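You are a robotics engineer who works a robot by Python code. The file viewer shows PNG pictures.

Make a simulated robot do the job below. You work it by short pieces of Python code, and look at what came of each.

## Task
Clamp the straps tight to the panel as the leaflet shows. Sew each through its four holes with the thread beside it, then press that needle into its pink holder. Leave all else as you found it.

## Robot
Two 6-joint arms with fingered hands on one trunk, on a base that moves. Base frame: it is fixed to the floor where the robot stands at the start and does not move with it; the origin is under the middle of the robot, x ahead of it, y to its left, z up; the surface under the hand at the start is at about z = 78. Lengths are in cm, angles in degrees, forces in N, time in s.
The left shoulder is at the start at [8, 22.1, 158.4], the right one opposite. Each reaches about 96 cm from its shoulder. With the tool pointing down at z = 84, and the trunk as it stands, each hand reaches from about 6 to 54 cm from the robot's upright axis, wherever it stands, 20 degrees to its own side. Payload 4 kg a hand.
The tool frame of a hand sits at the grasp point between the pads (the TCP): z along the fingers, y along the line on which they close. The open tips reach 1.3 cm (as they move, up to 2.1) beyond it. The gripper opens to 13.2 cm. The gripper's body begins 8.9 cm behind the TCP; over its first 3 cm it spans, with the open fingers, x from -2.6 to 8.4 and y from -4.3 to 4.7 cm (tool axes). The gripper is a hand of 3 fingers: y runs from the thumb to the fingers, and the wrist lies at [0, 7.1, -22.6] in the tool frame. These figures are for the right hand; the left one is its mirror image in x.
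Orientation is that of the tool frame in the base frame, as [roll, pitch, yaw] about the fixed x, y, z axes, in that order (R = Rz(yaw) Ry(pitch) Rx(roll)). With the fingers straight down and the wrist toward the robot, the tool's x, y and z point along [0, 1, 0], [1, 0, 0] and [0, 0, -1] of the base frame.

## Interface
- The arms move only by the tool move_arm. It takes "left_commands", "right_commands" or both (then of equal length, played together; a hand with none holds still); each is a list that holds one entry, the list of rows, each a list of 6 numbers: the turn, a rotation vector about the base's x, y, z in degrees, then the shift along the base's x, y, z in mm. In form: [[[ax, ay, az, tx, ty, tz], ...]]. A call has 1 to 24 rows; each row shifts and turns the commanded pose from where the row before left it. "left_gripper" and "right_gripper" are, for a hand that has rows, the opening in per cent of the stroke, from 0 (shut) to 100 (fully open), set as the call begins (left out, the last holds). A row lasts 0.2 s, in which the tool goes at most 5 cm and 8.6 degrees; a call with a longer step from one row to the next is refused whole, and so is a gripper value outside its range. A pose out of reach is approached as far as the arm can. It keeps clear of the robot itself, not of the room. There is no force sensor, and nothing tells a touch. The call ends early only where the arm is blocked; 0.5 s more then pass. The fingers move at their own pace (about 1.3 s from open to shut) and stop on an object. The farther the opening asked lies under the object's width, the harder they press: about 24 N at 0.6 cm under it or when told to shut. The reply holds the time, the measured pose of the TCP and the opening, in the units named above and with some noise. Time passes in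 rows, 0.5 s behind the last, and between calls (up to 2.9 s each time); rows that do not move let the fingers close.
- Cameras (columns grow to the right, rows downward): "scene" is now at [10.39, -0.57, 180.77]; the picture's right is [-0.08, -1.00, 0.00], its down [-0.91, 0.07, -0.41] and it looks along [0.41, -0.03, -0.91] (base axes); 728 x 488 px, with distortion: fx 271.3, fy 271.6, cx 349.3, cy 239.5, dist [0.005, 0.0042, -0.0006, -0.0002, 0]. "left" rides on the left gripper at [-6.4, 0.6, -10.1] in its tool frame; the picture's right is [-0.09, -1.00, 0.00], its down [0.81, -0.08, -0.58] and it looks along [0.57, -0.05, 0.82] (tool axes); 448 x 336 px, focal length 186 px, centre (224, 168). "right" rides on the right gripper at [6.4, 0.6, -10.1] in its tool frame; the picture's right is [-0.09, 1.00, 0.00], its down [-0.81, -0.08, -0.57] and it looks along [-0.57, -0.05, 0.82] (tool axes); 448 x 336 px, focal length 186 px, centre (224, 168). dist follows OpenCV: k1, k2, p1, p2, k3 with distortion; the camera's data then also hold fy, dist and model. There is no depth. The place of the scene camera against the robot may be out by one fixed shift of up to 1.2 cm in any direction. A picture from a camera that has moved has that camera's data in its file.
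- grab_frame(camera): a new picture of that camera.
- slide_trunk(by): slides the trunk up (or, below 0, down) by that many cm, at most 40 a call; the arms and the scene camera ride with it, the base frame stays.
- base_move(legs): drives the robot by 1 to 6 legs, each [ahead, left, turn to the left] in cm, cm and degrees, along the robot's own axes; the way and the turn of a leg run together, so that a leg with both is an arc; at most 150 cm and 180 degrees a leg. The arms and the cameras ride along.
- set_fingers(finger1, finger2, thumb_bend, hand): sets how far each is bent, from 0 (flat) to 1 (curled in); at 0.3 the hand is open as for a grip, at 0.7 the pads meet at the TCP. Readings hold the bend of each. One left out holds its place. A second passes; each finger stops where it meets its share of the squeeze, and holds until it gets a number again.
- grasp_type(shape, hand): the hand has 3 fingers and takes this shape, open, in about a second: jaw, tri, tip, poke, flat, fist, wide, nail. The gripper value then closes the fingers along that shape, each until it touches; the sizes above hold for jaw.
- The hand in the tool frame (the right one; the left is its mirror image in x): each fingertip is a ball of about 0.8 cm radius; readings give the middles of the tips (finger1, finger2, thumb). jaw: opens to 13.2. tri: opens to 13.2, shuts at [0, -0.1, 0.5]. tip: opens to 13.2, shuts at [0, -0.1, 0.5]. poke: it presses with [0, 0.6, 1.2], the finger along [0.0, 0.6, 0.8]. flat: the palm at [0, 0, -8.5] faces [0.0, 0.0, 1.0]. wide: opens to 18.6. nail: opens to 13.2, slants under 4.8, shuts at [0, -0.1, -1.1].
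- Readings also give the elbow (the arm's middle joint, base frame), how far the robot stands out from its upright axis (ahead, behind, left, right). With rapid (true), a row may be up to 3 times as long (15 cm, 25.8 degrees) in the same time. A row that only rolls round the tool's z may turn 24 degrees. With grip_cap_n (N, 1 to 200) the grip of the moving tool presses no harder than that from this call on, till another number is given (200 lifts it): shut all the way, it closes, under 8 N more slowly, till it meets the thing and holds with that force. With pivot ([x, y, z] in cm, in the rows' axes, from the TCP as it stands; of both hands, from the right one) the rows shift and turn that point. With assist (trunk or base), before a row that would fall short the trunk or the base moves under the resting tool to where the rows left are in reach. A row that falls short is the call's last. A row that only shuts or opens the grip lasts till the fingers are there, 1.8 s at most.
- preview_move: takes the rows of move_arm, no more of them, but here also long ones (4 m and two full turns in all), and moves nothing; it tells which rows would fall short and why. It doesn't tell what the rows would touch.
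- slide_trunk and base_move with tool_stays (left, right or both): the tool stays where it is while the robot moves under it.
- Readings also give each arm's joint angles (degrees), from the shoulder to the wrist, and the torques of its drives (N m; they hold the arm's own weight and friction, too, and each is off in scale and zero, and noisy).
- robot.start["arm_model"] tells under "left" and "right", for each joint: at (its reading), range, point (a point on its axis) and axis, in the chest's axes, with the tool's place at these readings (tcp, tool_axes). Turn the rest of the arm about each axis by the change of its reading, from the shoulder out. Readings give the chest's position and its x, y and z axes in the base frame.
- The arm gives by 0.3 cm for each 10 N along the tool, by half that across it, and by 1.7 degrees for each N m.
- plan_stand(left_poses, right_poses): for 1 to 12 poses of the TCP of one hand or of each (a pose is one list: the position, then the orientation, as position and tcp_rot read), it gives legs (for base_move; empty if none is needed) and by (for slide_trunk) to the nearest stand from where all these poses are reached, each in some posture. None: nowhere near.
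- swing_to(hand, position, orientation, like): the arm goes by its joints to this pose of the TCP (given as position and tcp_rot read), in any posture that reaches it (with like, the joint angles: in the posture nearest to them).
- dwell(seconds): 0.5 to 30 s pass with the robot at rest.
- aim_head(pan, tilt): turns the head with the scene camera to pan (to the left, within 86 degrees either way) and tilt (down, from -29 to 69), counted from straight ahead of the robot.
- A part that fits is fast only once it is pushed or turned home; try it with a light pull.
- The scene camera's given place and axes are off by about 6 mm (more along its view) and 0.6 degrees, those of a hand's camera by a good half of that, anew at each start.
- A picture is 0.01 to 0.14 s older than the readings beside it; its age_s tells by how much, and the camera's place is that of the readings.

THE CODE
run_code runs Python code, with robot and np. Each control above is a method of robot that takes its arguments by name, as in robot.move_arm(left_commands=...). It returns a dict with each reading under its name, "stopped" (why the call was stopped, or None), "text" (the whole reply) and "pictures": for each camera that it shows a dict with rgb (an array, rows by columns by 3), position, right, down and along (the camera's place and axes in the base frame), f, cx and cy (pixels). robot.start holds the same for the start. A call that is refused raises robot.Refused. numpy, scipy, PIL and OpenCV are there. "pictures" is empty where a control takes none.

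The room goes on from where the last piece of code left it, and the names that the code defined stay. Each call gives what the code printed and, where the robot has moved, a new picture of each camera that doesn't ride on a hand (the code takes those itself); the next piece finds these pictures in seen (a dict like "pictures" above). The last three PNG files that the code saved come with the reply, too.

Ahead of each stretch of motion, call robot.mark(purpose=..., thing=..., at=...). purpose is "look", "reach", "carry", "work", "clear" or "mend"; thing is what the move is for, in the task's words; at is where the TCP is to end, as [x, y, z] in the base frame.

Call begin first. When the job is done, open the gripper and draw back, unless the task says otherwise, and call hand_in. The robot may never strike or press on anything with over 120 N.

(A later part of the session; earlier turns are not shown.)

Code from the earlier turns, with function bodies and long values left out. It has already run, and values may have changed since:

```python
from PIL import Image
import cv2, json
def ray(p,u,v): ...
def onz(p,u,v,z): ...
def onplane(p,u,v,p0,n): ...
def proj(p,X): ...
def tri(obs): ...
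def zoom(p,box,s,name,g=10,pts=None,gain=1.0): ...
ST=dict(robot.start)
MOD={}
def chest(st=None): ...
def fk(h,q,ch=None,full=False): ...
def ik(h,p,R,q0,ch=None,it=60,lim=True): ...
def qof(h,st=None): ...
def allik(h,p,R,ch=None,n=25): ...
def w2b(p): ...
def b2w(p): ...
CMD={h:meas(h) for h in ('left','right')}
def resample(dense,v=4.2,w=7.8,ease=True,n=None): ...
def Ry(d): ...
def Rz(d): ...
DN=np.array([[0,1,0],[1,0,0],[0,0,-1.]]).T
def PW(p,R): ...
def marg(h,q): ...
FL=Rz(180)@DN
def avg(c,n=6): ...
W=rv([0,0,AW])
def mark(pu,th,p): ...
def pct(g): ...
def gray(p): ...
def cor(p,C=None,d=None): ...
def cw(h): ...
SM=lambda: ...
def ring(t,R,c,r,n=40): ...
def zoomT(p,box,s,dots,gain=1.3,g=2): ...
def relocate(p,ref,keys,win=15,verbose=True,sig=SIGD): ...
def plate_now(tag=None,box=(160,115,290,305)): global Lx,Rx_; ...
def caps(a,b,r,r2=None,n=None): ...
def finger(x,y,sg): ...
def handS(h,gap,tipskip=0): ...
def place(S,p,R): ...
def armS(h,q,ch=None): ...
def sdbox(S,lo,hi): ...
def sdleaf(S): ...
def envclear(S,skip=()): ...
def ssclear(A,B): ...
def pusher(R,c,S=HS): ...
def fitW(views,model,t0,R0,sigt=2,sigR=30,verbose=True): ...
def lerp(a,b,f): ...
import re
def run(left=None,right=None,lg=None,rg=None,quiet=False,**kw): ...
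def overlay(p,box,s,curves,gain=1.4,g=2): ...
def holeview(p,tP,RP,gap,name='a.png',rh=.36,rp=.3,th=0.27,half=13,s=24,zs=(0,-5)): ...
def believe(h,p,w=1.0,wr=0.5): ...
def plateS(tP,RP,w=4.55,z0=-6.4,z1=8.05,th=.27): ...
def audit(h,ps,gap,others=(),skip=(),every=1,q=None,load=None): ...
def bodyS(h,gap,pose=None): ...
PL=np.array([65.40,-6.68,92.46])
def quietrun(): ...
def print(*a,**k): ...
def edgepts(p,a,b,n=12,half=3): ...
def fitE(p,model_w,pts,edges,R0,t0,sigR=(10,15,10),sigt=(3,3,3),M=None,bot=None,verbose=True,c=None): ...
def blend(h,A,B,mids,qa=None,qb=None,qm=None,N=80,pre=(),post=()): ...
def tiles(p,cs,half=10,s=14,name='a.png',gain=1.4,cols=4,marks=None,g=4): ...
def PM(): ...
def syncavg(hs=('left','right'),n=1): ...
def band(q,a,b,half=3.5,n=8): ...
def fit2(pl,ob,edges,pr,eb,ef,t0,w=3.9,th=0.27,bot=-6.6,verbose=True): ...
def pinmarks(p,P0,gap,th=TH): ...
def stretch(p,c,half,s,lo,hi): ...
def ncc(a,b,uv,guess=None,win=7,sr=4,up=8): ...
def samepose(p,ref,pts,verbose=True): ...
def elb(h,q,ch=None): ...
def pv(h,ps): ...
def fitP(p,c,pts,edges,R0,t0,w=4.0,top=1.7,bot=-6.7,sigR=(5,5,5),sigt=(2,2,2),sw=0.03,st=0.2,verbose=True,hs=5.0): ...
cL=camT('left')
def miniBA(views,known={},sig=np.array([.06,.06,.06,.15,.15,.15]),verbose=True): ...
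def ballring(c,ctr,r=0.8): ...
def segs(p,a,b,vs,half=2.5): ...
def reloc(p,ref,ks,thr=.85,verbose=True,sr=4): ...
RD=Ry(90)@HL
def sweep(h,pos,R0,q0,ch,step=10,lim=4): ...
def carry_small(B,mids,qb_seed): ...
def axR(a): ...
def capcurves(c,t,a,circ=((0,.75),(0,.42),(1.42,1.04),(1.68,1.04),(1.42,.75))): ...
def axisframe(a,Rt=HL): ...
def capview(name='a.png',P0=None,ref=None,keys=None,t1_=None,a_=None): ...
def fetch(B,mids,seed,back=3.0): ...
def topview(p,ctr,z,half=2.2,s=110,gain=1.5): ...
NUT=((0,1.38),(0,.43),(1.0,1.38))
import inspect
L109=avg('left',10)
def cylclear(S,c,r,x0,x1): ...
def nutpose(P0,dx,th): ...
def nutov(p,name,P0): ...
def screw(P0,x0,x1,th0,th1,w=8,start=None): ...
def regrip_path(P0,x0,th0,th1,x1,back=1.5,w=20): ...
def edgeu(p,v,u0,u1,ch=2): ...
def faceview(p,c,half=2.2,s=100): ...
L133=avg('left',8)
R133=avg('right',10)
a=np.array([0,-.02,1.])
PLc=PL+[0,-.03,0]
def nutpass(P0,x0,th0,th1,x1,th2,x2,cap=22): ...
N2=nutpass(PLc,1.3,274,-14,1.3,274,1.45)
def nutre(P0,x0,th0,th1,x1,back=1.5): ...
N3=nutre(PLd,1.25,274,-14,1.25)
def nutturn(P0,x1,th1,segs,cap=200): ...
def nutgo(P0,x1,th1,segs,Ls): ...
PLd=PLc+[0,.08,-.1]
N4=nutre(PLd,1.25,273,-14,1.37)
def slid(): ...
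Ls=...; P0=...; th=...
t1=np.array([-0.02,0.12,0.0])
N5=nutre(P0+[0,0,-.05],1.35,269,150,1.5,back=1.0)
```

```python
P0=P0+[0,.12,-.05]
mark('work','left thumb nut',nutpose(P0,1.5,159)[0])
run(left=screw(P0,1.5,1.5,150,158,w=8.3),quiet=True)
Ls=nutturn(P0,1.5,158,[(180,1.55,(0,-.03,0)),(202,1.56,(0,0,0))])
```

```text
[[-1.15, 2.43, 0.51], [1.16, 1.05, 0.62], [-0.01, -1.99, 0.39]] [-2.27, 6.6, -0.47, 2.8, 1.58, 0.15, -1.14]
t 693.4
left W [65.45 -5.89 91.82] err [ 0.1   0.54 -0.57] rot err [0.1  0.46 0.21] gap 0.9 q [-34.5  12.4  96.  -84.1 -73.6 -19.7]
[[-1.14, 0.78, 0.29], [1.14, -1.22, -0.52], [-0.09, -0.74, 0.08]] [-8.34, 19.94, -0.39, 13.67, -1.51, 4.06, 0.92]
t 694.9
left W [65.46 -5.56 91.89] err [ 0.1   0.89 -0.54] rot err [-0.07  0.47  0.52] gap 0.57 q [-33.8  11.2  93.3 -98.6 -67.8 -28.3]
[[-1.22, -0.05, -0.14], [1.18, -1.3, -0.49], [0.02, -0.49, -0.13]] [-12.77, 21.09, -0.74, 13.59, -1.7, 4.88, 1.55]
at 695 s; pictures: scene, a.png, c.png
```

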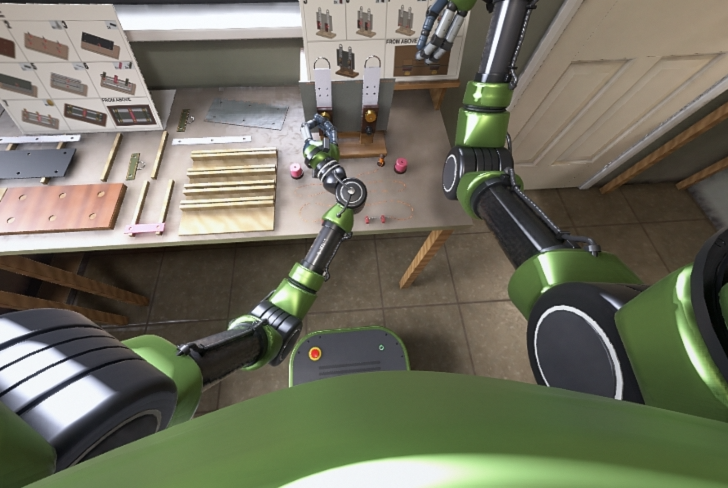

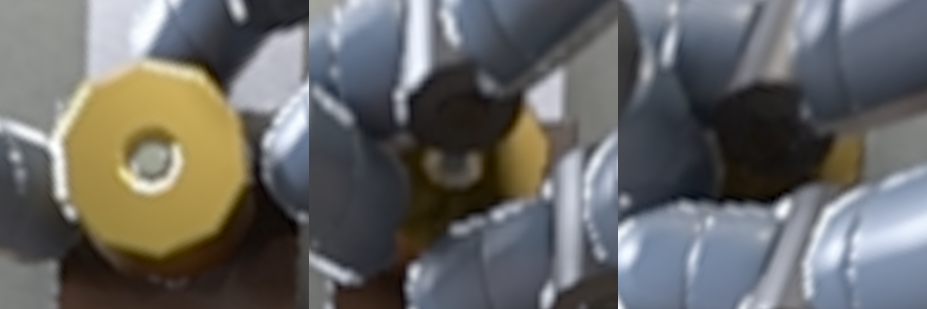

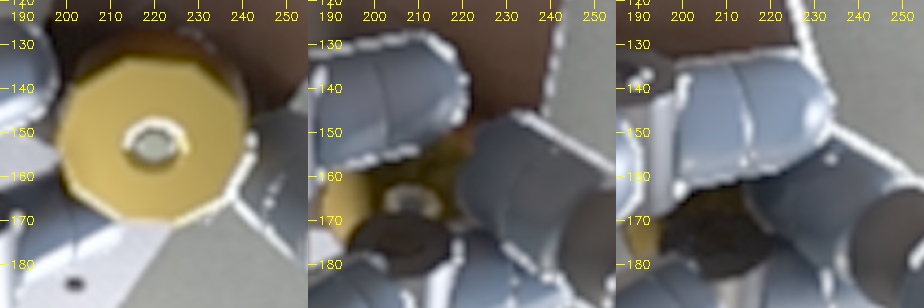

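```python
pl,Rl=cw('left')
mark('mend','left thumb nut',nutpose(P0,1.33,150)[0])
run(left=[PW(pl+[-.15,.6,-.4],Rl)]*3,lg=pct(3.4),quiet=True);print(ST['left_fingertips'],ST['left_joint torques'])
d=[PW(pl+[-.15,.6,-.4],Rl),PW(pl+[-1.6,.5,-.3],Rl),PW(*nutpose(P0,-.2,176)),PW(*nutpose(P0,0.0,150)),PW(*nutpose(P0,0.4,146))]
ps=resample(d,v=.9,w=8.2)
run(left=ps+[ps[-1]])
print(ST['left_fingertips'],ST['left_joint torques'])
La=avg('left',6);Ra=avg('right',6)
def nutlook(La,X=65.35):
    Image.fromarray(np.hstack([overlay(La,(185,120,255,190),9,[(proj(cL,ring(t1,axR(a),(x,0,0),r,60)),(255,0,0)) for x,r in NUT],gain=1.8,g=5),cv2.resize(faceview(La,[X,PL[1],PL[2]]),(630,630))])).save('c.png')
nutlook(La);Image.fromarray(zoom(La,(0,0,448,336),2,None,50,gain=1.3)).save('b.png')
```

```text
[[-1.2, 2.6, 0.59], [1.21, -0.02, -0.55], [-0.01, -2.72, 0.43]] [-10.04, 11.35, -0.87, 4.57, 1.17, 3.98, -0.08]
t 699.2
left W [64.33 -6.56 92.29] err [ 0.13 -0.15 -0.03] rot err [ 0.12 -0.08  0.02] gap 3.44 q [-34.4  11.9 103.4 -61.4 -79.6  -4.4]
[[-1.17, 2.51, 0.49], [1.13, 2.6, 0.52], [0.02, -2.61, 0.42]] [-1.35, 11.0, -0.74, 9.53, -0.57, 0.7, 0.06]
at 699 s; pictures: scene, c.png, b.png
```

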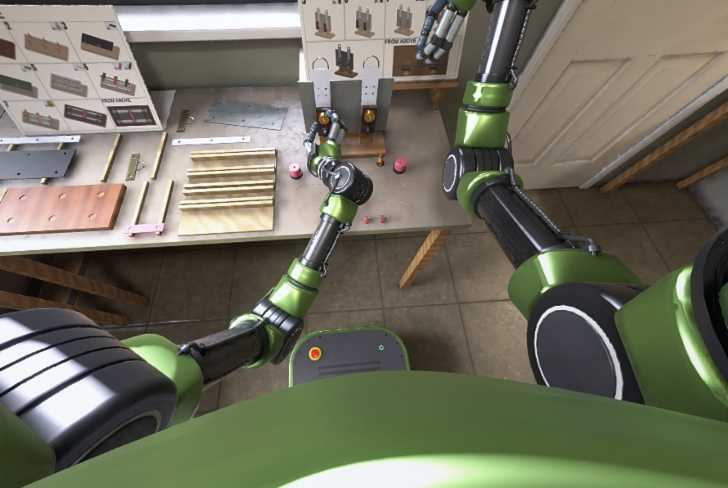

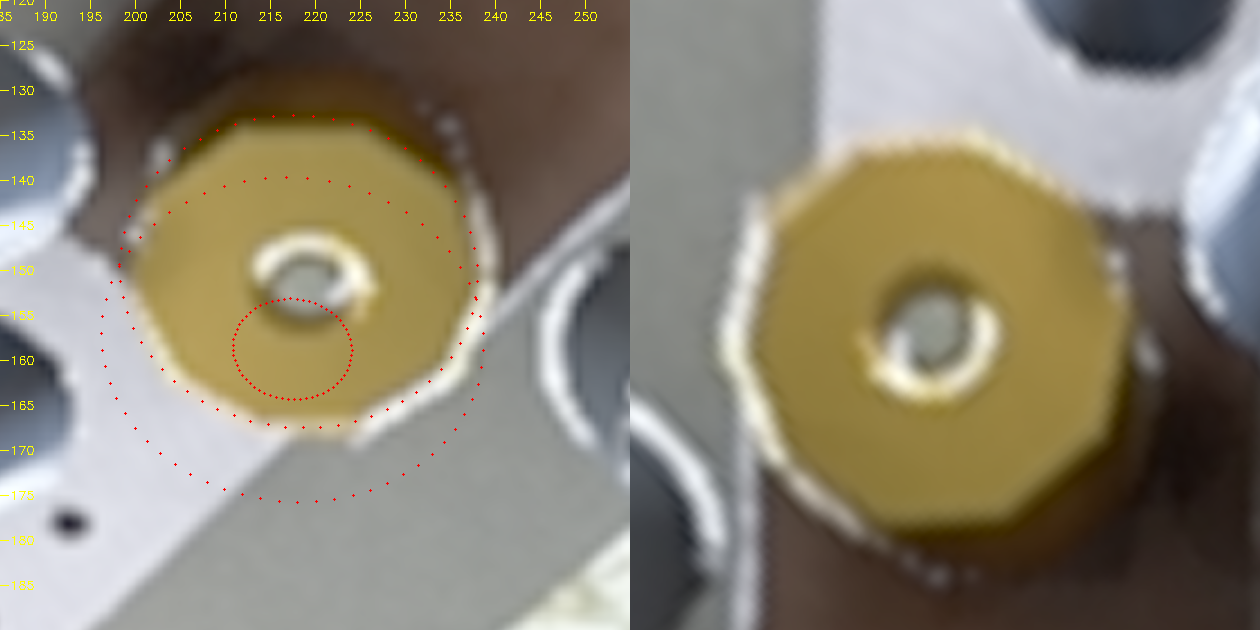

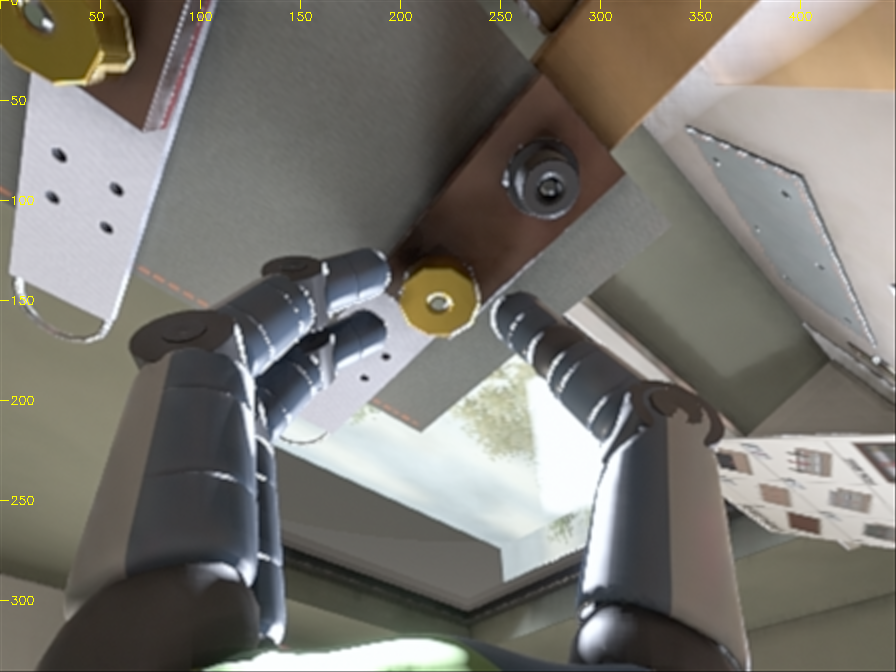

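```python
P0=P0+[0,-.03,-.05]
mark('mend','left thumb nut',nutpose(P0,1.36,156)[0])
ps=resample([CMD['left'],PW(*nutpose(P0,.9,154)),PW(*nutpose(P0,1.36,156))],v=.4,w=7)
run(left=ps+[ps[-1]],lg=pct(2.9))
La=avg('left',6);Ra=avg('right',6);nutlook(La);print(ST['left_fingertips'],ST['left_joint torques'])
Image.fromarray(np.hstack([zoom(x,(215,130,255,180),10,None,5,gain=1.2) for x in (N5[1],Ra)])).save('b.png')
```

```text
t 700.7
left W [65.35 -6.59 92.46] err [ 0.18 -0.16  0.17] rot err [-0.11 -0.06 -0.13] gap 2.98 q [-34.3  13.  100.1 -67.9 -77.9  -8.9]
[[-1.19, 2.33, 0.5], [1.12, 2.19, 0.47], [-0.04, -2.42, 0.38]] [-1.0, 12.47, -0.9, 8.33, -0.48, 0.74, 0.07]
at 701 s; pictures: scene, c.png, b.png
```

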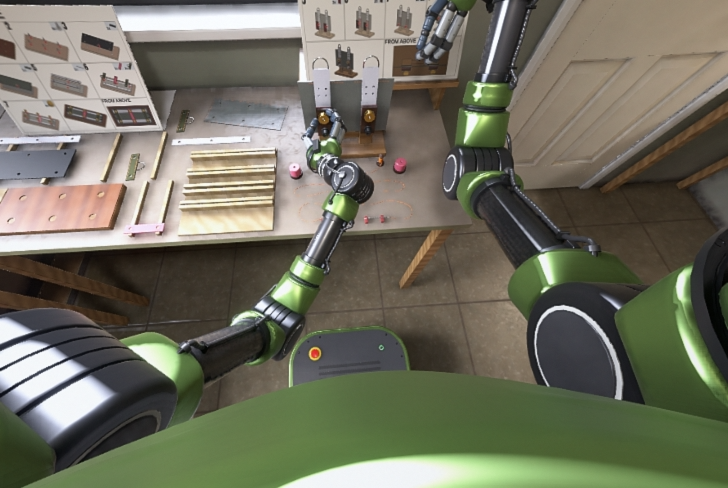

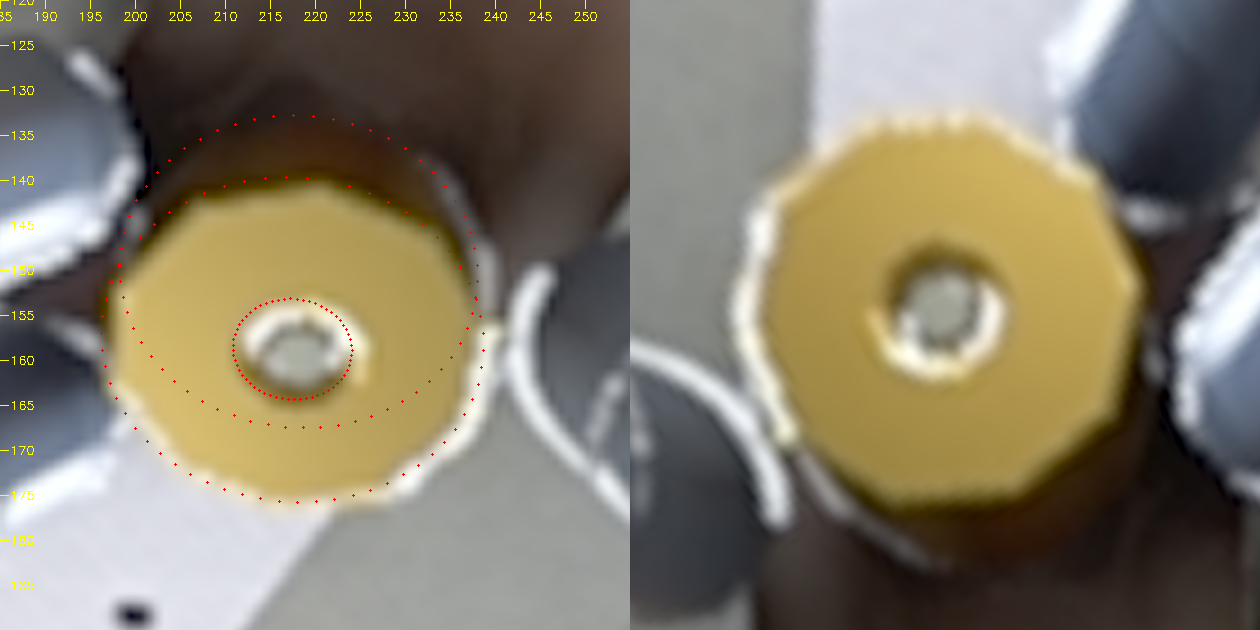

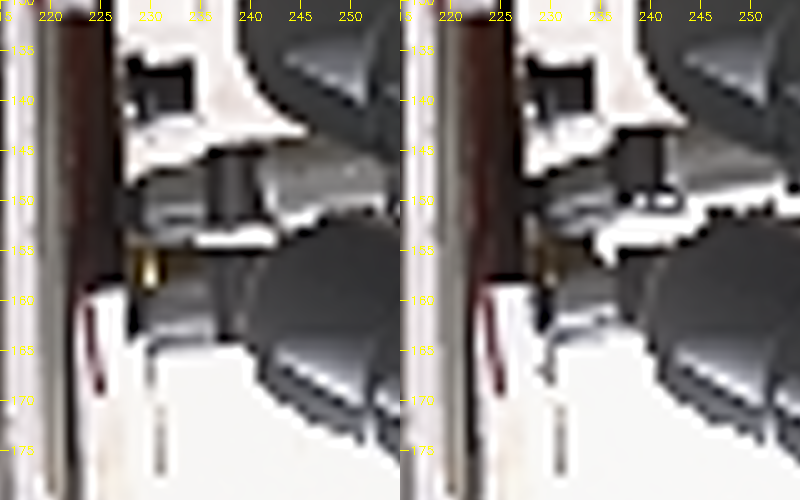

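```python
t1=np.array([-0.02,0.10,0.0]);tP=t1+1.6*a
mark('work','left thumb nut',nutpose(P0,1.42,200)[0])
run(left=[CMD['left']]*2,lg=0,grip_cap_n=200,quiet=True);print(ST['left_fingertips'],ST['left_joint torques'])
Ls=[avg('left',6)];th=156
def slid(lim=.42):
    f=ST['left_fingertips'];return abs(f[0][1]-f[1][1])>lim
for th2,dP in ((178,(0,-.06,0.0)),(200,(0,-.03,.0))):
    if slid(): break
    Ls=nutgo(P0,1.42,th,[(th2,1.45,dP)],Ls);P0=P0+dP;th=th2
print(th)
Image.fromarray(np.hstack([faceview(x,[65.35,PL[1],PL[2]],s=90) for x in Ls])).save('a.png')
```

```text
[[-1.25, 1.14, 0.59], [1.15, 1.07, 0.55], [0.02, -2.17, 0.39]] [-0.32, 10.68, -0.65, 7.29, -0.22, 0.33, -0.05]
t 703.7
left W [65.46 -6.71 92.55] err [ 0.21 -0.2   0.21] rot err [ 0.07 -0.03 -0.13] gap 1.45 q [-35.   12.7  96.4 -83.1 -74.3 -18.6]
[[-1.17, 0.96, 0.5], [1.18, 0.78, 0.48], [-0.04, -1.45, 0.23]] [-1.43, 10.62, -0.72, 6.88, -0.15, 0.3, -0.28]
t 705.3
left W [65.45 -6.68 92.52] err [ 0.2  -0.13  0.15] rot err [-0.4   0.23 -0.14] gap 1.47 q [-34.6  11.7  93.8 -96.9 -68.6 -27.7]
[[-1.17, 0.96, 0.5], [1.18, 0.78, 0.48], [-0.05, -1.53, 0.2]] [-0.48, 10.28, -1.04, 8.33, -0.68, 0.26, -0.35]
200
at 705 s; pictures: scene, c.png, a.png
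```

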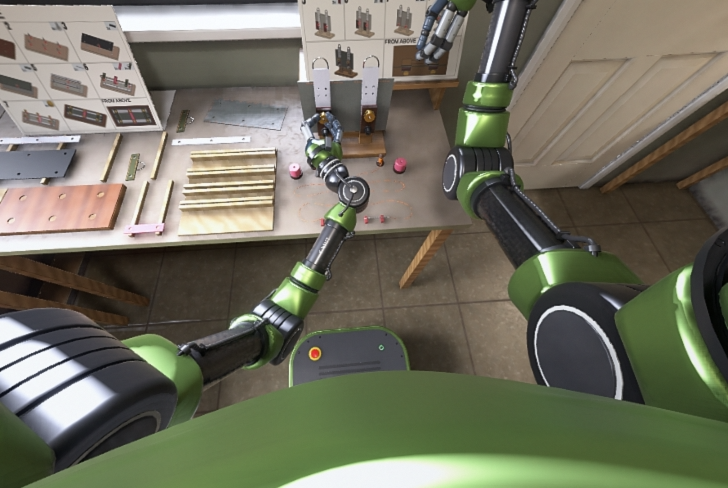

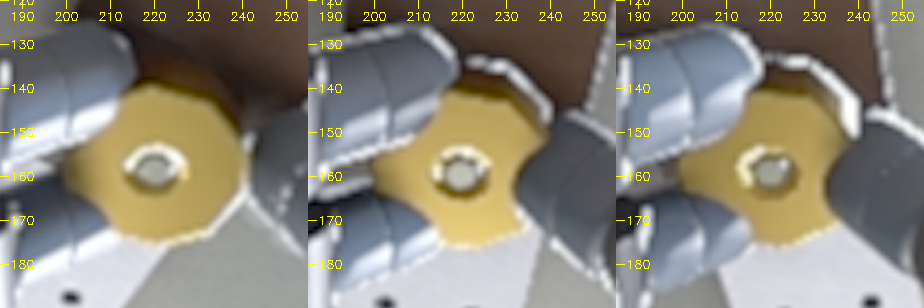

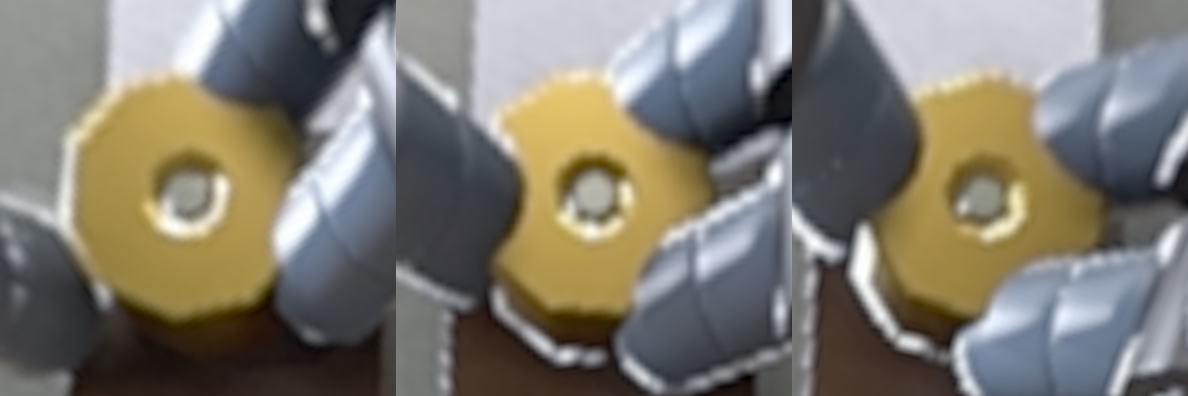

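```python
R140=avg('right',12)
Image.fromarray(zoom(R133,(310,0,390,100),9,None,10,gain=1.2)).save('a.png')
S140=avg('scene',12)
Image.fromarray(zoom(S140,(280,150,430,235),8,None,10,gain=1.2)).save('b.png')
Image.fromarray(zoom(R133,(225,0,400,160),6,None,20,gain=1.0)).save('c.png')
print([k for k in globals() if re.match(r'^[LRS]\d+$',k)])
```

```text
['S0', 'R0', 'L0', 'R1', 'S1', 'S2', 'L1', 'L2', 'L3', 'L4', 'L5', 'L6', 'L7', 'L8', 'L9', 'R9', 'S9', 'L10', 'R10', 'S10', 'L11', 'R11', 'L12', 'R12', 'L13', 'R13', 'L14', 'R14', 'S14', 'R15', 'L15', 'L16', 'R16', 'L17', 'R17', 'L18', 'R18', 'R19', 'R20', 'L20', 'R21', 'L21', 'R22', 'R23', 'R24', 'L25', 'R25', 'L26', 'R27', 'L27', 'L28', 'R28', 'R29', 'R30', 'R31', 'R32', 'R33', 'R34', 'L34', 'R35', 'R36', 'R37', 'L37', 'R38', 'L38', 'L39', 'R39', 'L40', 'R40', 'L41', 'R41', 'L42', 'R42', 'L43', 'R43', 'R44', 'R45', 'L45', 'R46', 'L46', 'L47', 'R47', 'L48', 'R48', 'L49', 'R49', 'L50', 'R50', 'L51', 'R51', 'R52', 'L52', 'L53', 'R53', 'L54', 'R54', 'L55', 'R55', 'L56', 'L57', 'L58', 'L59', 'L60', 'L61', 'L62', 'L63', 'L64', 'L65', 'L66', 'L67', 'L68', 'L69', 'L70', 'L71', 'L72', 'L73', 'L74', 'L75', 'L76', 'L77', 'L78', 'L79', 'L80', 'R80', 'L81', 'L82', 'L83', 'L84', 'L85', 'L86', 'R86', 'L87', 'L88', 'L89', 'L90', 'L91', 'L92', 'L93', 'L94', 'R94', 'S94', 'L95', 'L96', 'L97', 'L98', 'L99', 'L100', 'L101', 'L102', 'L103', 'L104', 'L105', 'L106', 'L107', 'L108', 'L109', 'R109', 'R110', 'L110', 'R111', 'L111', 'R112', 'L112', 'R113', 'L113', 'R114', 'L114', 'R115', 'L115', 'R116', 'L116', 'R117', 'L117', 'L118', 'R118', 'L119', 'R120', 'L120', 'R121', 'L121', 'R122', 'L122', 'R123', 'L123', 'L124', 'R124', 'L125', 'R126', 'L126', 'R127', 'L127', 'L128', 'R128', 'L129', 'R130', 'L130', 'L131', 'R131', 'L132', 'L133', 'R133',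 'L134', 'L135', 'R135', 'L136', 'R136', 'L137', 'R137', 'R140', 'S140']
at 709 s; pictures: a.png, b.png, c.png
```

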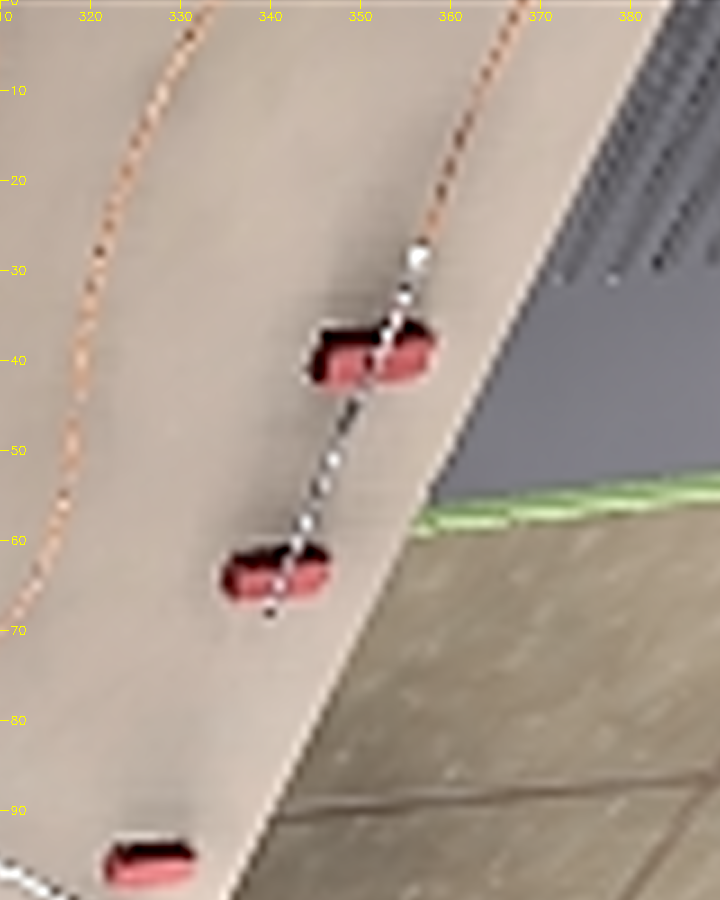

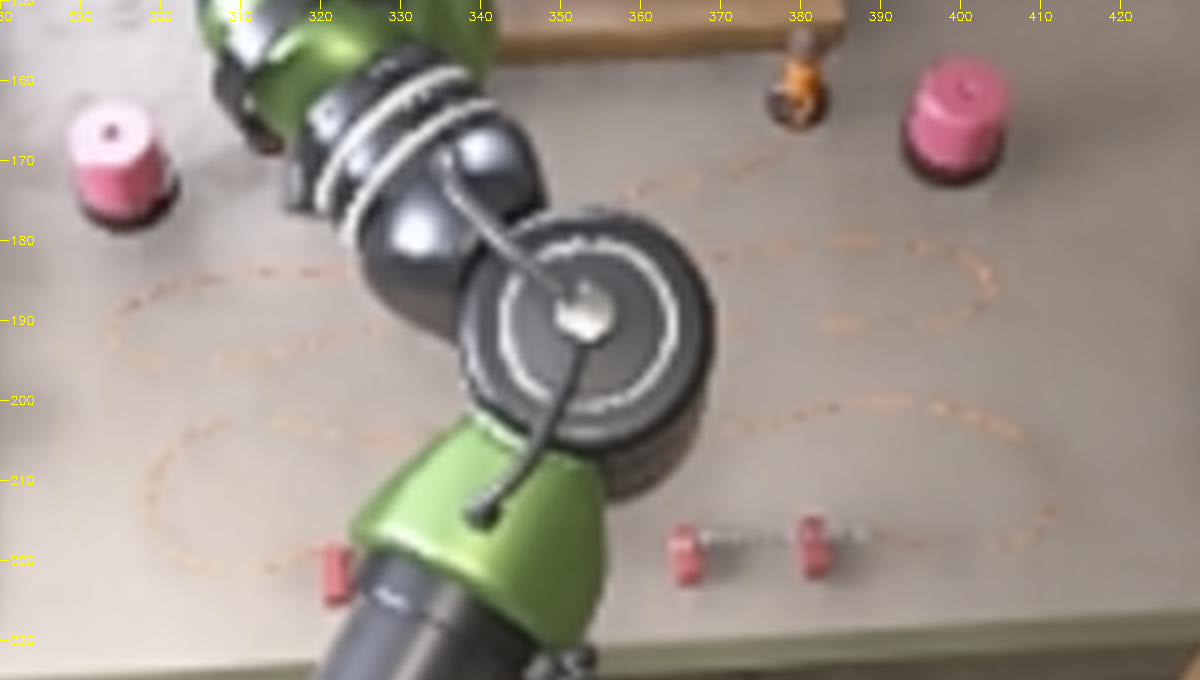

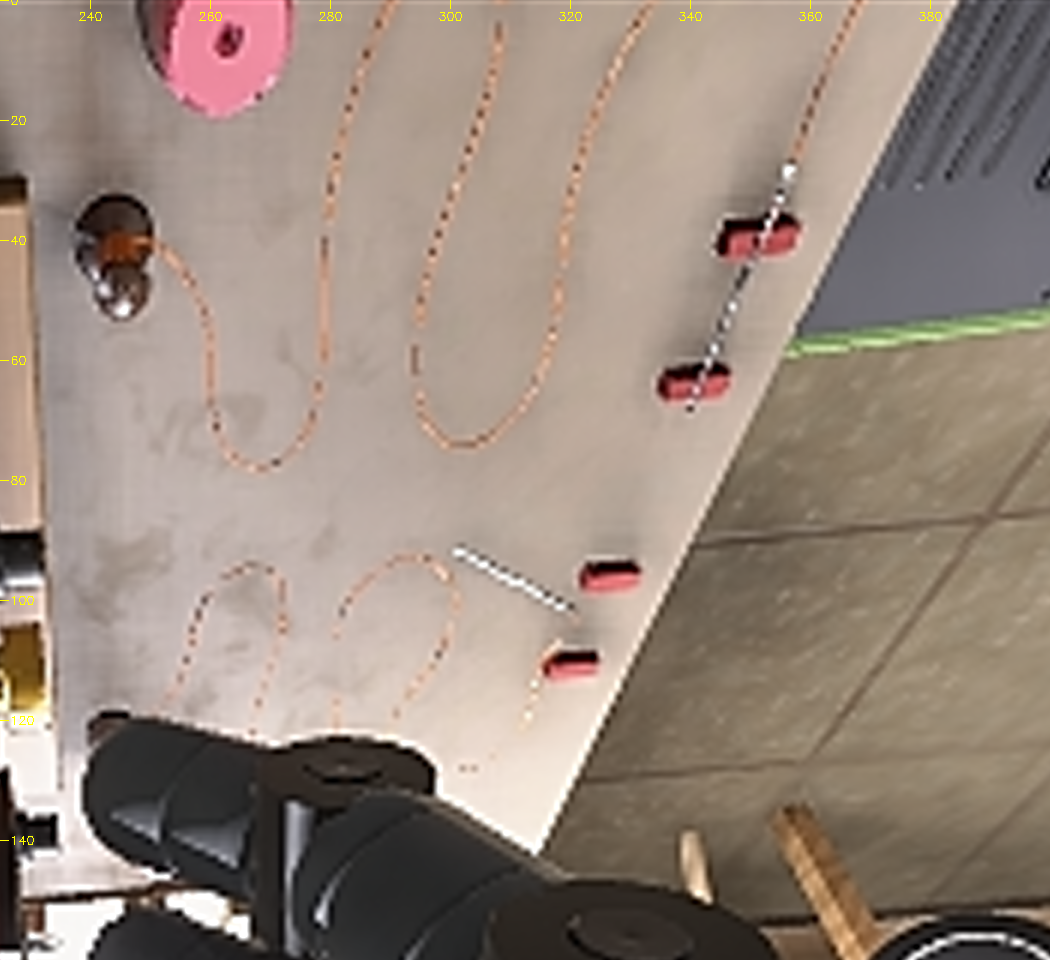

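```python
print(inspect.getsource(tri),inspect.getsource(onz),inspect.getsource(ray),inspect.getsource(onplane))
cR=cor(R133);cS=cor(S140)
for nm,(u1,u2) in {'restA':((351.5,39),(381.7,217.8)),'restB':((341,63.5),(365.7,218.6)),'tail':((356.8,27),(389,216.7))}.items():
    print(nm,tri([cR,cS],[u1,u2]))
for z in (78.9,79.3,79.7):
    A_=onz(cR,(356.8,27),z);B_=onz(cR,(339.7,68.5),z);print(z,A_,B_,np.linalg.norm(A_-B_))
A_=onz(cR,(321.3,102),78.15);B_=onz(cR,(300.5,91.6),78.15);print('left',A_,B_,np.linalg.norm(A_-B_))
def plen(pts,z=78.1):
    P=np.array([onz(cR,q,z) for q in pts]);return P,np.linalg.norm(np.diff(P,axis=0),axis=1).sum()
```

```text
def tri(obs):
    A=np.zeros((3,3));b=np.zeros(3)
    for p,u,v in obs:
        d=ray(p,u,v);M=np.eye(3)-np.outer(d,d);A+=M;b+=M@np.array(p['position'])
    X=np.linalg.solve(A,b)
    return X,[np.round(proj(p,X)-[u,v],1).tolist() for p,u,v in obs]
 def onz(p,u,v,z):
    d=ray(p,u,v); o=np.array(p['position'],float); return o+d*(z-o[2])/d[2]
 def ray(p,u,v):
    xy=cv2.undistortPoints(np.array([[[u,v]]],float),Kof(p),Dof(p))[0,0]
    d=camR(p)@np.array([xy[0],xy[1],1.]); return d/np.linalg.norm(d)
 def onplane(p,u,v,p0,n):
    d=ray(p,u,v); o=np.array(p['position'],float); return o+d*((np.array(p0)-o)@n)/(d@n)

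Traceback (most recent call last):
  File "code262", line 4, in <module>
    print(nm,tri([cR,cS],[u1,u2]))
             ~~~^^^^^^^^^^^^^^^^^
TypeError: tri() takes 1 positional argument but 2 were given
at 709 s; pictures: none, as the robot has not moved
```

```python
for nm,(u1,u2) in {'restA':((351.5,39),(381.7,217.8)),'restB':((341,63.5),(365.7,218.6)),'tail':((356.8,27),(389,216.7))}.items():
    print(nm,tri([(cR,*u1),(cS,*u2)]))
for z in (78.9,79.3,79.7):
    A_=onz(cR,356.8,27,z);B_=onz(cR,339.7,68.5,z);print(z,A_,B_,np.linalg.norm(A_-B_))
A_=onz(cR,321.3,102,78.15);B_=onz(cR,300.5,91.6,78.15);print('left',A_,B_,np.linalg.norm(A_-B_))
th_=[(250,41),(256,45),(260,55),(261,70),(265,77),(271,78),(277,72),(279,55),(280,30),(284,12),(290,0)]
P1=np.array([onz(cR,*q,78.1) for q in th_]);P2=np.array([onz(cR,*q,78.1) for q in [(309,2),(305,20),(297,42),(294,60),(296,70),(302,74),(311,71),(317,60),(319,40),(323,20),(333,0)]])
print(P1.round(1),P2.round(1))
ss=[(379,167),(371,172),(358,174)];ss2=[(369,182),(386,180),(399,181.5),(404,185),(401,189),(385,190.5),(372,190.5)];ss3=[(370,204),(388,200.3),(402,202),(410,208),(411,214),(405,218),(394,217.7),(389,217)]
for s_ in (ss2,ss3): print(np.array([onz(cS,*q,78.1) for q in s_]).round(1))
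# pictures of the left camera that saw the needles from near
for k in [k for k in globals() if re.match(r'^[LR]\d+$',k)]:
    p=globals()[k]
    if not isinstance(p,dict) or 'cam' not in p or p['cam']=='scene': continue
    c=cor(p)
    for nm,X in (('r',np.array([42,-20,79.3])),('l',np.array([45,-10,78.2]))):
        dd=(X-c['position'])@c['along'];uv=proj(c,X)
        if 0<dd<24 and 0<uv[0]<448 and 0<uv[1]<336: print(k,nm,round(dd,1),uv.round())
```

```text
restA (array([ 42.83, -20.93,  78.44]), [[-0.0, 0.0], [0.0, 0.0]])
restB (array([ 42.83, -16.52,  78.5 ]), [[-0.0, 0.1], [0.0, 0.0]])
tail (array([ 42.93, -22.91,  78.65]), [[0.1, -0.2], [-0.1, -0.0]])
78.9 [ 43.09 -23.    78.9 ] [ 42.9  -15.74  78.9 ] 7.260287144583906
79.3 [ 43.34 -23.17  79.3 ] [ 43.14 -15.99  79.3 ] 7.181443167653132
79.7 [ 43.58 -23.34  79.7 ] [ 43.39 -16.24  79.7 ] 7.102599190722349
left [43.35 -6.99 78.15] [ 49.26 -10.56  78.15] 6.907947597447911
[[ 61.2 -22.4  78.1]
 [ 60.1 -21.6  78.1]
 [ 59.2 -19.7  78.1]
 [ 58.8 -16.7  78.1]
 [ 57.8 -15.   78.1]
 [ 56.5 -14.7  78.1]
 [ 55.4 -15.9  78.1]
 [ 55.5 -19.3  78.1]
 [ 56.  -23.6  78.1]
 [ 55.8 -26.1  78.1]
 [ 55.1 -27.5  78.1]] [[ 52.  -27.   78.1]
 [ 52.  -24.6  78.1]
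 [ 52.6 -21.3  78.1]
 [ 52.4 -18.   78.1]
 [ 51.5 -15.9  78.1]
 [ 50.  -14.9  78.1]
 [ 48.3 -15.3  78.1]
 [ 47.8 -17.5  78.1]
 [ 48.6 -21.2  78.1]
 [ 48.9 -24.3  78.1]
 [ 48.3 -26.9  78.1]]
[[ 55.2 -18.7  78.1]
 [ 55.6 -23.8  78.1]
 [ 54.8 -27.5  78.1]
 [ 53.5 -28.8  78.1]
 [ 52.1 -27.7  78.1]
 [ 51.9 -23.   78.1]
 [ 52.2 -19.2  78.1]]
[[ 47.7 -18.2  78.1]
 [ 48.5 -23.4  78.1]
 [ 47.7 -27.3  78.1]
 [ 45.6 -29.3  78.1]
 [ 43.7 -29.3  78.1]
 [ 42.5 -27.4  78.1]
 [ 42.8 -24.4  78.1]
 [ 43.1 -23.   78.1]]
L107 l 23.1 [358. 260.]
at 709 s; pictures: none, as the robot has not moved
```

```python
Image.fromarray(zoom(L109,(140,240,280,336),8,None,10,gain=1.2)).save('a.png')
Image.fromarray(zoom(L133,(350,200,448,336),7,None,10,gain=1.0)).save('b.png')
Image.fromarray(np.hstack([zoom(L109,(195,15,255,80),9,None,10,gain=1.2),zoom(L109,(25,0,90,65),9,None,10,gain=1.2)])).save('c.png')
```

```text
at 709 s; pictures: a.png, b.png, c.png
```

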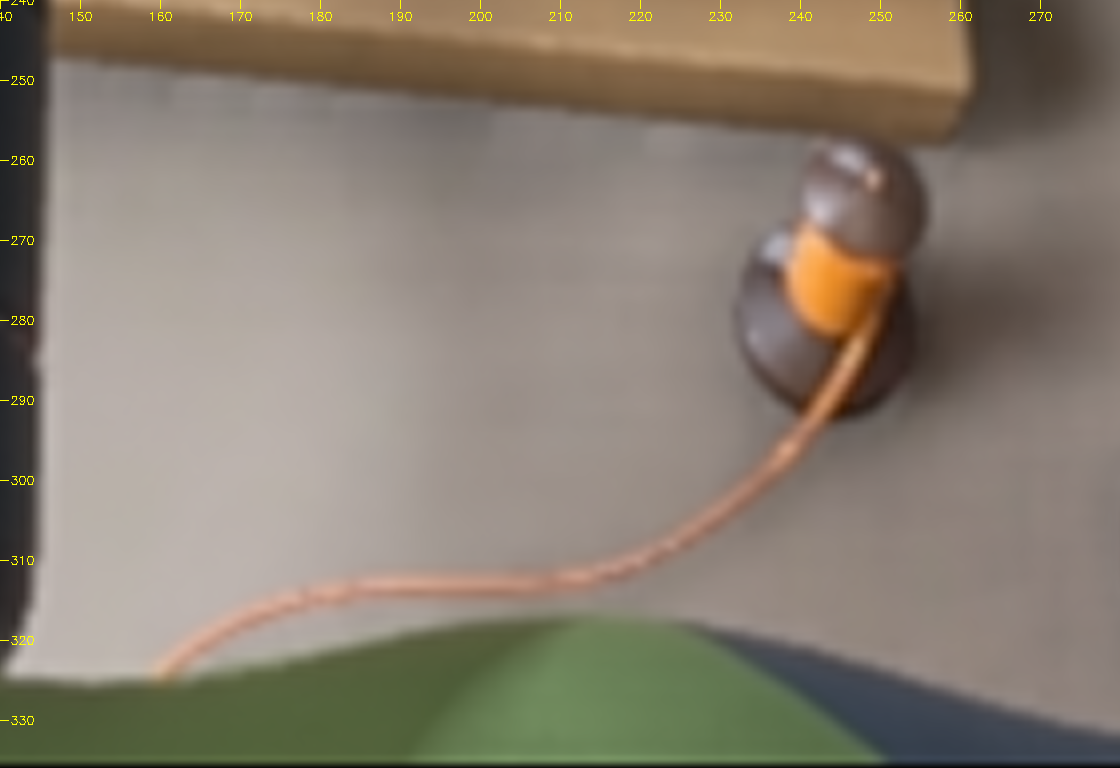

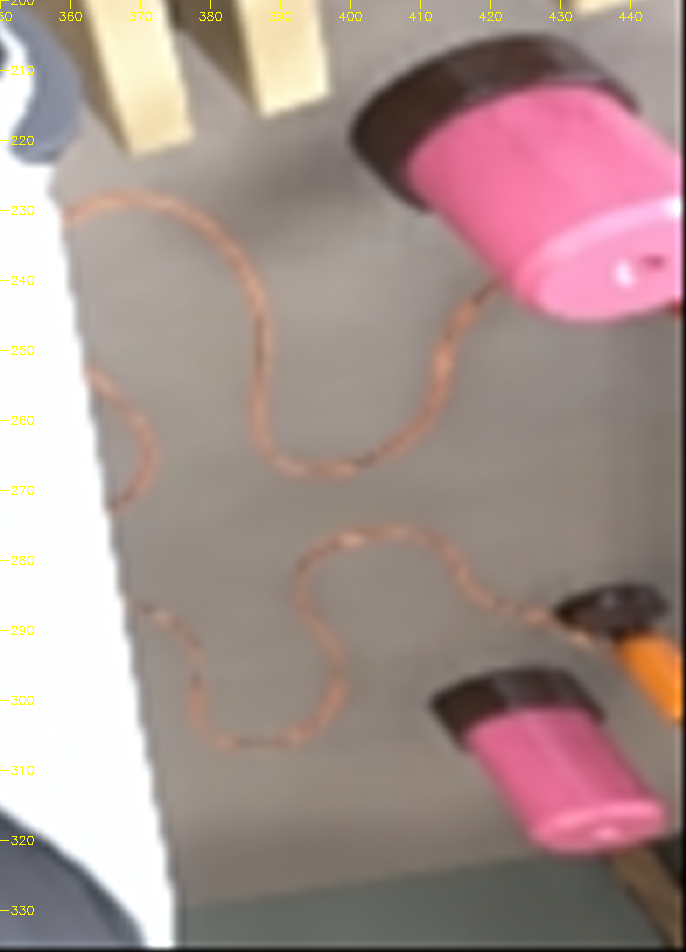

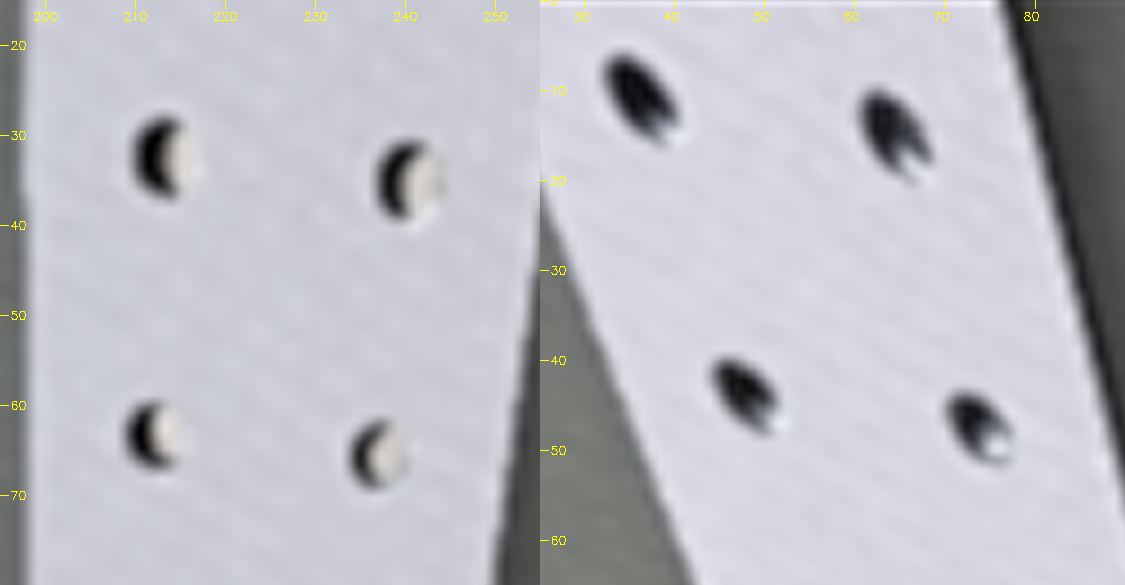

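```python
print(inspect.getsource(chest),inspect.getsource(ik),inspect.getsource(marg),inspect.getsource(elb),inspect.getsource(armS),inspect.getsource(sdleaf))
print(FL,DN,RD)
c0=chest();print(b2w(c0[0]),[b2w(fk(h,qof(h),full=True)[2][1]) for h in ('left','right')])
import time
t0=time.time();allik('right',*PW(np.array([71,-18.7,98.]),FL));print(time.time()-t0)
```

```text
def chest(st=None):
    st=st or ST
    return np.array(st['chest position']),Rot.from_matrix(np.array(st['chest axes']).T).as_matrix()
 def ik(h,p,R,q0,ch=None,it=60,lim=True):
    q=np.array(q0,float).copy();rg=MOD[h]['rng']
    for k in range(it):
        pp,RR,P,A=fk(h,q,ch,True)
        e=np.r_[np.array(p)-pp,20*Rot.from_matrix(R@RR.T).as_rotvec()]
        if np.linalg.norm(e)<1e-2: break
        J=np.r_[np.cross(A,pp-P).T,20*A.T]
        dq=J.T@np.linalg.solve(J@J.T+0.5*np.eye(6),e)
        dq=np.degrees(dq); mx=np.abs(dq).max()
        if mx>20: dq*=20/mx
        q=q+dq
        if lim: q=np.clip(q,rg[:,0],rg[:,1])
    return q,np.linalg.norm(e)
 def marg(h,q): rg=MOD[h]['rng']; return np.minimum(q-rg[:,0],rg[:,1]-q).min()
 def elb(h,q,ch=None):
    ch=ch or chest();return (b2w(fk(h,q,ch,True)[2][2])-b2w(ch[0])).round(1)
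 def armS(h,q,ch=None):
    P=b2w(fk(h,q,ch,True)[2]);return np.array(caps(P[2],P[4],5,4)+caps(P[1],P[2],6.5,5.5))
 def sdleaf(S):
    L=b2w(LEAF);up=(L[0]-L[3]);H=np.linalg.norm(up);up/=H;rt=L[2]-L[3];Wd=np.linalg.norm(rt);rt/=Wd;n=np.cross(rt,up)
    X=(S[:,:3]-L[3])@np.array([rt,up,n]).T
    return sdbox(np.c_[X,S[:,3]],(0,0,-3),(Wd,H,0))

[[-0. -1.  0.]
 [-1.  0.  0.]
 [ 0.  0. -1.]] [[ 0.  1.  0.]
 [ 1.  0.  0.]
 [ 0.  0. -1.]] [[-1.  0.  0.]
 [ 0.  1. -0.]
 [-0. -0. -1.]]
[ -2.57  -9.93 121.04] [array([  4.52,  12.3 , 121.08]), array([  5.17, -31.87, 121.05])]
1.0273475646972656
at 709 s; pictures: none, as the robot has not moved
```

```python
I3=(np.zeros(3),np.eye(3))
for h in ('left','right'):
    p,R,P,A=fk(h,np.zeros(6),I3,True);print(h,p.round(2),'\n',R.round(3),'\n',P.round(2),'\n',A.round(3),MOD[h]['rng'].tolist())
```

```text
left [ 16.83  22.09 -93.45] 
 [[-0.    0.76  0.65]
 [ 1.    0.   -0.  ]
 [-0.    0.65 -0.76]] 
 [[  7.38  22.12  10.4 ]
 [  7.42  22.12   0.04]
 [ 11.34  22.1  -37.44]
 [  7.59  22.1  -48.4 ]
 [  7.67  22.09 -71.66]
 [  7.69  22.09 -78.66]] 
 [[-0.  0.  1.]
 [ 0. -1.  0.]
 [ 0. -1.  0.]
 [-0.  0.  1.]
 [ 0. -1.  0.]
 [-0.  0.  1.]] [[-107.0, 107.0], [-66.0, 124.0], [2.0, 147.0], [-164.0, 164.0], [-115.0, 115.0], [-172.0, 172.0]]
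right [ 16.86 -22.07 -93.45] 
 [[ 0.    0.76  0.65]
 [ 1.    0.   -0.  ]
 [-0.    0.65 -0.76]] 
 [[  7.38 -22.05  10.41]
 [  7.42 -22.05   0.05]
 [ 11.35 -22.06 -37.44]
 [  7.59 -22.06 -48.4 ]
 [  7.68 -22.07 -71.65]
 [  7.71 -22.07 -78.65]] 
 [[ 0. -0. -1.]
 [-0. -1.  0.]
 [-0. -1.  0.]
 [ 0. -0. -1.]
 [-0. -1.  0.]
 [ 0. -0. -1.]] [[-107.0, 107.0], [-66.0, 124.0], [2.0, 147.0], [-164.0, 164.0], [-115.0, 115.0], [-172.0, 172.0]]
at 709 s; pictures: none, as the robot has not moved
```

```python
ZC={}
for h in ('left','right'):
    p,R,P,A=fk(h,np.zeros(6),I3,True);ZC[h]=dict(R0=R,wt=R.T@(P[4]-p),S=P[1],u=complex(P[2][0]-P[1][0],P[2][2]-P[1][2]),f=complex(P[4][0]-P[2][0],P[4][2]-P[2][2]),sg=np.sign(A[0][2]))
def cik(h,pW,RW,ch=None):
    """closed-form IK (W frame in), both wrist postures; None if out of reach"""
    c,C=ch or chest();z=ZC[h];p=C.T@(w2b(pW)-c);R=C.T@W@RW
    w=p+R@z['wt']-z['S'];a1=np.arctan2(w[1],w[0]);t=complex(np.hypot(w[0],w[1]),w[2])
    lu,lf,d=abs(z['u']),abs(z['f']),abs(t);cs=(d*d-lu*lu-lf*lf)/(2*lu*lf)
    if abs(cs)>1: return None
    q3=np.arccos(cs)-np.angle(z['f']/z['u']);q2=np.angle(t/(z['u']+z['f']*np.exp(1j*q3)))
    M=(Rz(np.degrees(a1))@Ry(-np.degrees(q2+q3))).T@R@z['R0'].T
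    b=np.arccos(np.clip(M[2,2],-1,1));al=np.arctan2(M[1,2],M[0,2]);ga=np.arctan2(M[2,1],-M[2,0]);s=z['sg']
    wrap=lambda x:(x+180)%360-180
    o=np.degrees([s*a1,q2,q3]);al,b,ga=np.degrees([al,b,ga])
    return [np.r_[o,wrap(s*al),-b,wrap(s*ga)],np.r_[o,wrap(s*(al+180)),b,wrap(s*(ga+180))]]
for h in ('left','right'): print(np.round(cik(h,*cw(h)),1),qof(h))
def ctrack(h,poses,ch=None,k=0):
    """continuous joint path (unwrapped) through W poses, starting in wrist posture k"""
    Q=[]
    for p,R in poses:
        s=cik(h,p,R,ch)
        if s is None: return None
        if not Q: Q.append(s[k]);continue
        c_=[]
        for q in s:
            q=q.copy();q[[3,5]]+=360*np.round((Q[-1][[3,5]]-q[[3,5]])/360);c_.append(q)
        Q.append(min(c_,key=lambda q:np.abs(q-Q[-1]).sum()))
    return np.array(Q)
def mrg(h,Q): rg=MOD[h]['rng'];return np.minimum(Q-rg[:,0],rg[:,1]-Q).min()
def chs(dx=0,dy=0,dz=0,dpsi=0):
    c,C=chest();return c+w2b(np.array([dx,dy,dz],float)),Rz(dpsi)@C
def sewR(h,beta,pdir):
    """hand leaning by beta (+: comes from the left), needle's point along pdir"""
    z=np.array([0,-np.sin(np.radians(beta)),-np.cos(np.radians(beta))]);x=np.array(pdir,float)*(1 if h=='left' else -1)
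    x=x-z*(x@z);x/=np.linalg.norm(x);return np.array([x,np.cross(z,x),z]).T
for h,side,Y in (('right','back',-18.7),('left','front',-18.7),('right','front',-18.7),('left','back',-18.7),('right','back',-6.7),('left','front',-6.7),('right','front',-6.7),('left','back',-6.7)):
    print(h,side,Y)
    X=71 if side=='back' else 65.3;d0=[1,0,0] if side=='back' else [-1,0,0]
    for dz in (-10,0,10,20):
        out=[]
        for beta in range(-90,91,15):
            R0=sewR(h,beta,d0);best=(-99,0)
            for sg in (1,-1):
                for k in (0,1):
                    Q=ctrack(h,[(np.array([X,Y,98.3]),R0@Rz(sg*t)) for t in range(0,181,10)],chs(dz=dz),k)
                    if Q is not None: best=max(best,(round(mrg(h,Q)),sg))
            out.append('%4d%s'%(best[0],'+' if best[1]>0 else '-'))
        print('%3d'%dz,''.join(out))
```

```text
[[-34.2  11.9  92.6 -98.  -68.5 -26.5]
 [-34.2  11.9  92.6  82.   68.5 153.5]] [-34.6  11.7  93.8 -96.9 -68.6 -27.7]
[[   6.8   54.7   92.3   21.2 -105.1 -164.1]
 [   6.8   54.7   92.3 -158.8  105.1   15.9]] [   6.9   54.4   93.9   21.4 -106.4 -163.8]
right back -18.7
-10    3-  -3-  -8- -12- -67- -66- -61- -44- -99- -99- -99- -99- -99-
  0  -99-   5-   0- -11- -76- -73- -59- -43- -99- -99- -99- -99- -99-
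 10  -99- -99-   4- -11- -87- -72- -57- -41- -99- -99- -99- -99- -99-
 20  -99- -99- -99- -99- -86- -71- -56- -99- -99- -99- -99- -99- -99-
left front -18.7
-10  -99- -99- -99- -99- -99- -99- -99- -48- -26+ -15-  -9-  -1-   9-
  0  -99- -99- -99- -99- -99- -99- -60- -46- -21+ -14-  -1-   8-  17-
 10  -99- -99- -99- -99- -99- -99- -99- -44-  -9+  -8+   1-  16- -99-
 20  -99- -99- -99- -99- -99- -99- -99- -43- -29- -14-   1- -99- -99-
right front -18.7
-10   -3+ -11+ -18+ -23+ -32+ -46- -46- -44- -39- -16+ -14+ -11+ -99-
  0    4+  -3+  -9+ -14+ -30+ -39- -40- -38- -33- -11+ -99- -99- -99-
 10  -99-   7+   2+ -11+ -27- -29- -29- -27- -89+ -99- -99- -99- -99-
 20  -99- -99-   4+ -11+ -12- -14- -13- -72+ -99- -99- -99- -99- -99-
left back -18.7
-10  -99- -99- -99- -99- -99- -99- -99- -99- -67+ -13+   1+   7+  15+
  0  -99- -99- -99- -99- -99- -99- -99- -99- -75+ -14+   1+  16+ -99-
 10  -99- -99- -99- -99- -99- -99- -99- -99- -85+ -14+ -99- -99- -99-
 20  -99- -99- -99- -99- -99- -99- -99- -99- -99- -99- -99- -99- -99-
right back -6.7
-10   10-   2-  -4- -12- -65- -64- -99- -99- -99- -99- -99- -99- -99-
  0  -99-  11-   3- -12- -73- -70- -99- -99- -99- -99- -99- -99- -99-
 10  -99- -99-   3- -13- -85- -70- -99- -99- -99- -99- -99- -99- -99-
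 20  -99- -99- -99- -99- -87- -99- -99- -99- -99- -99- -99- -99- -99-
left front -6.7
-10  -99- -99- -99- -99- -87- -83- -37+ -40+ -31- -20- -15-  -7-   1-
  0  -99- -99- -99- -99- -91- -79- -33+ -34+ -29- -12-  -7-   1-   8-
 10  -99- -99- -99- -99- -99- -74- -21+ -24+ -22+ -11-   4-  11- -99-
 20  -99- -99- -99- -99- -99- -99- -57- -42- -27- -12-   4- -99- -99-
right front -6.7
-10    5+  -5+ -13+ -19+ -31+ -35- -67+ -80+ -99- -99- -99- -99- -99-
  0   12+   3+  -5+ -12+ -29- -30- -63+ -76+ -99- -99- -99- -99- -99-
 10  -99-  14+   3+ -13+ -19- -19- -59+ -99- -99- -99- -99- -99- -99-
 20  -99- -99-   3+ -13+ -28+ -43+ -57+ -99- -99- -99- -99- -99- -99-
left back -6.7
-10  -99- -99- -99- -99- -99- -99- -58+ -66+ -67+ -11+  -5+   0+   7+
  0  -99- -99- -99- -99- -99- -99- -57+ -72+ -75+ -11+   3+   9+ -99-
 10  -99- -99- -99- -99- -99- -99- -99- -71+ -86+ -12+ -99- -99- -99-
 20  -99- -99- -99- -99- -99- -99- -99- -71+ -87+ -99- -99- -99- -99-
at 709 s; pictures: none, as the robot has not moved
```

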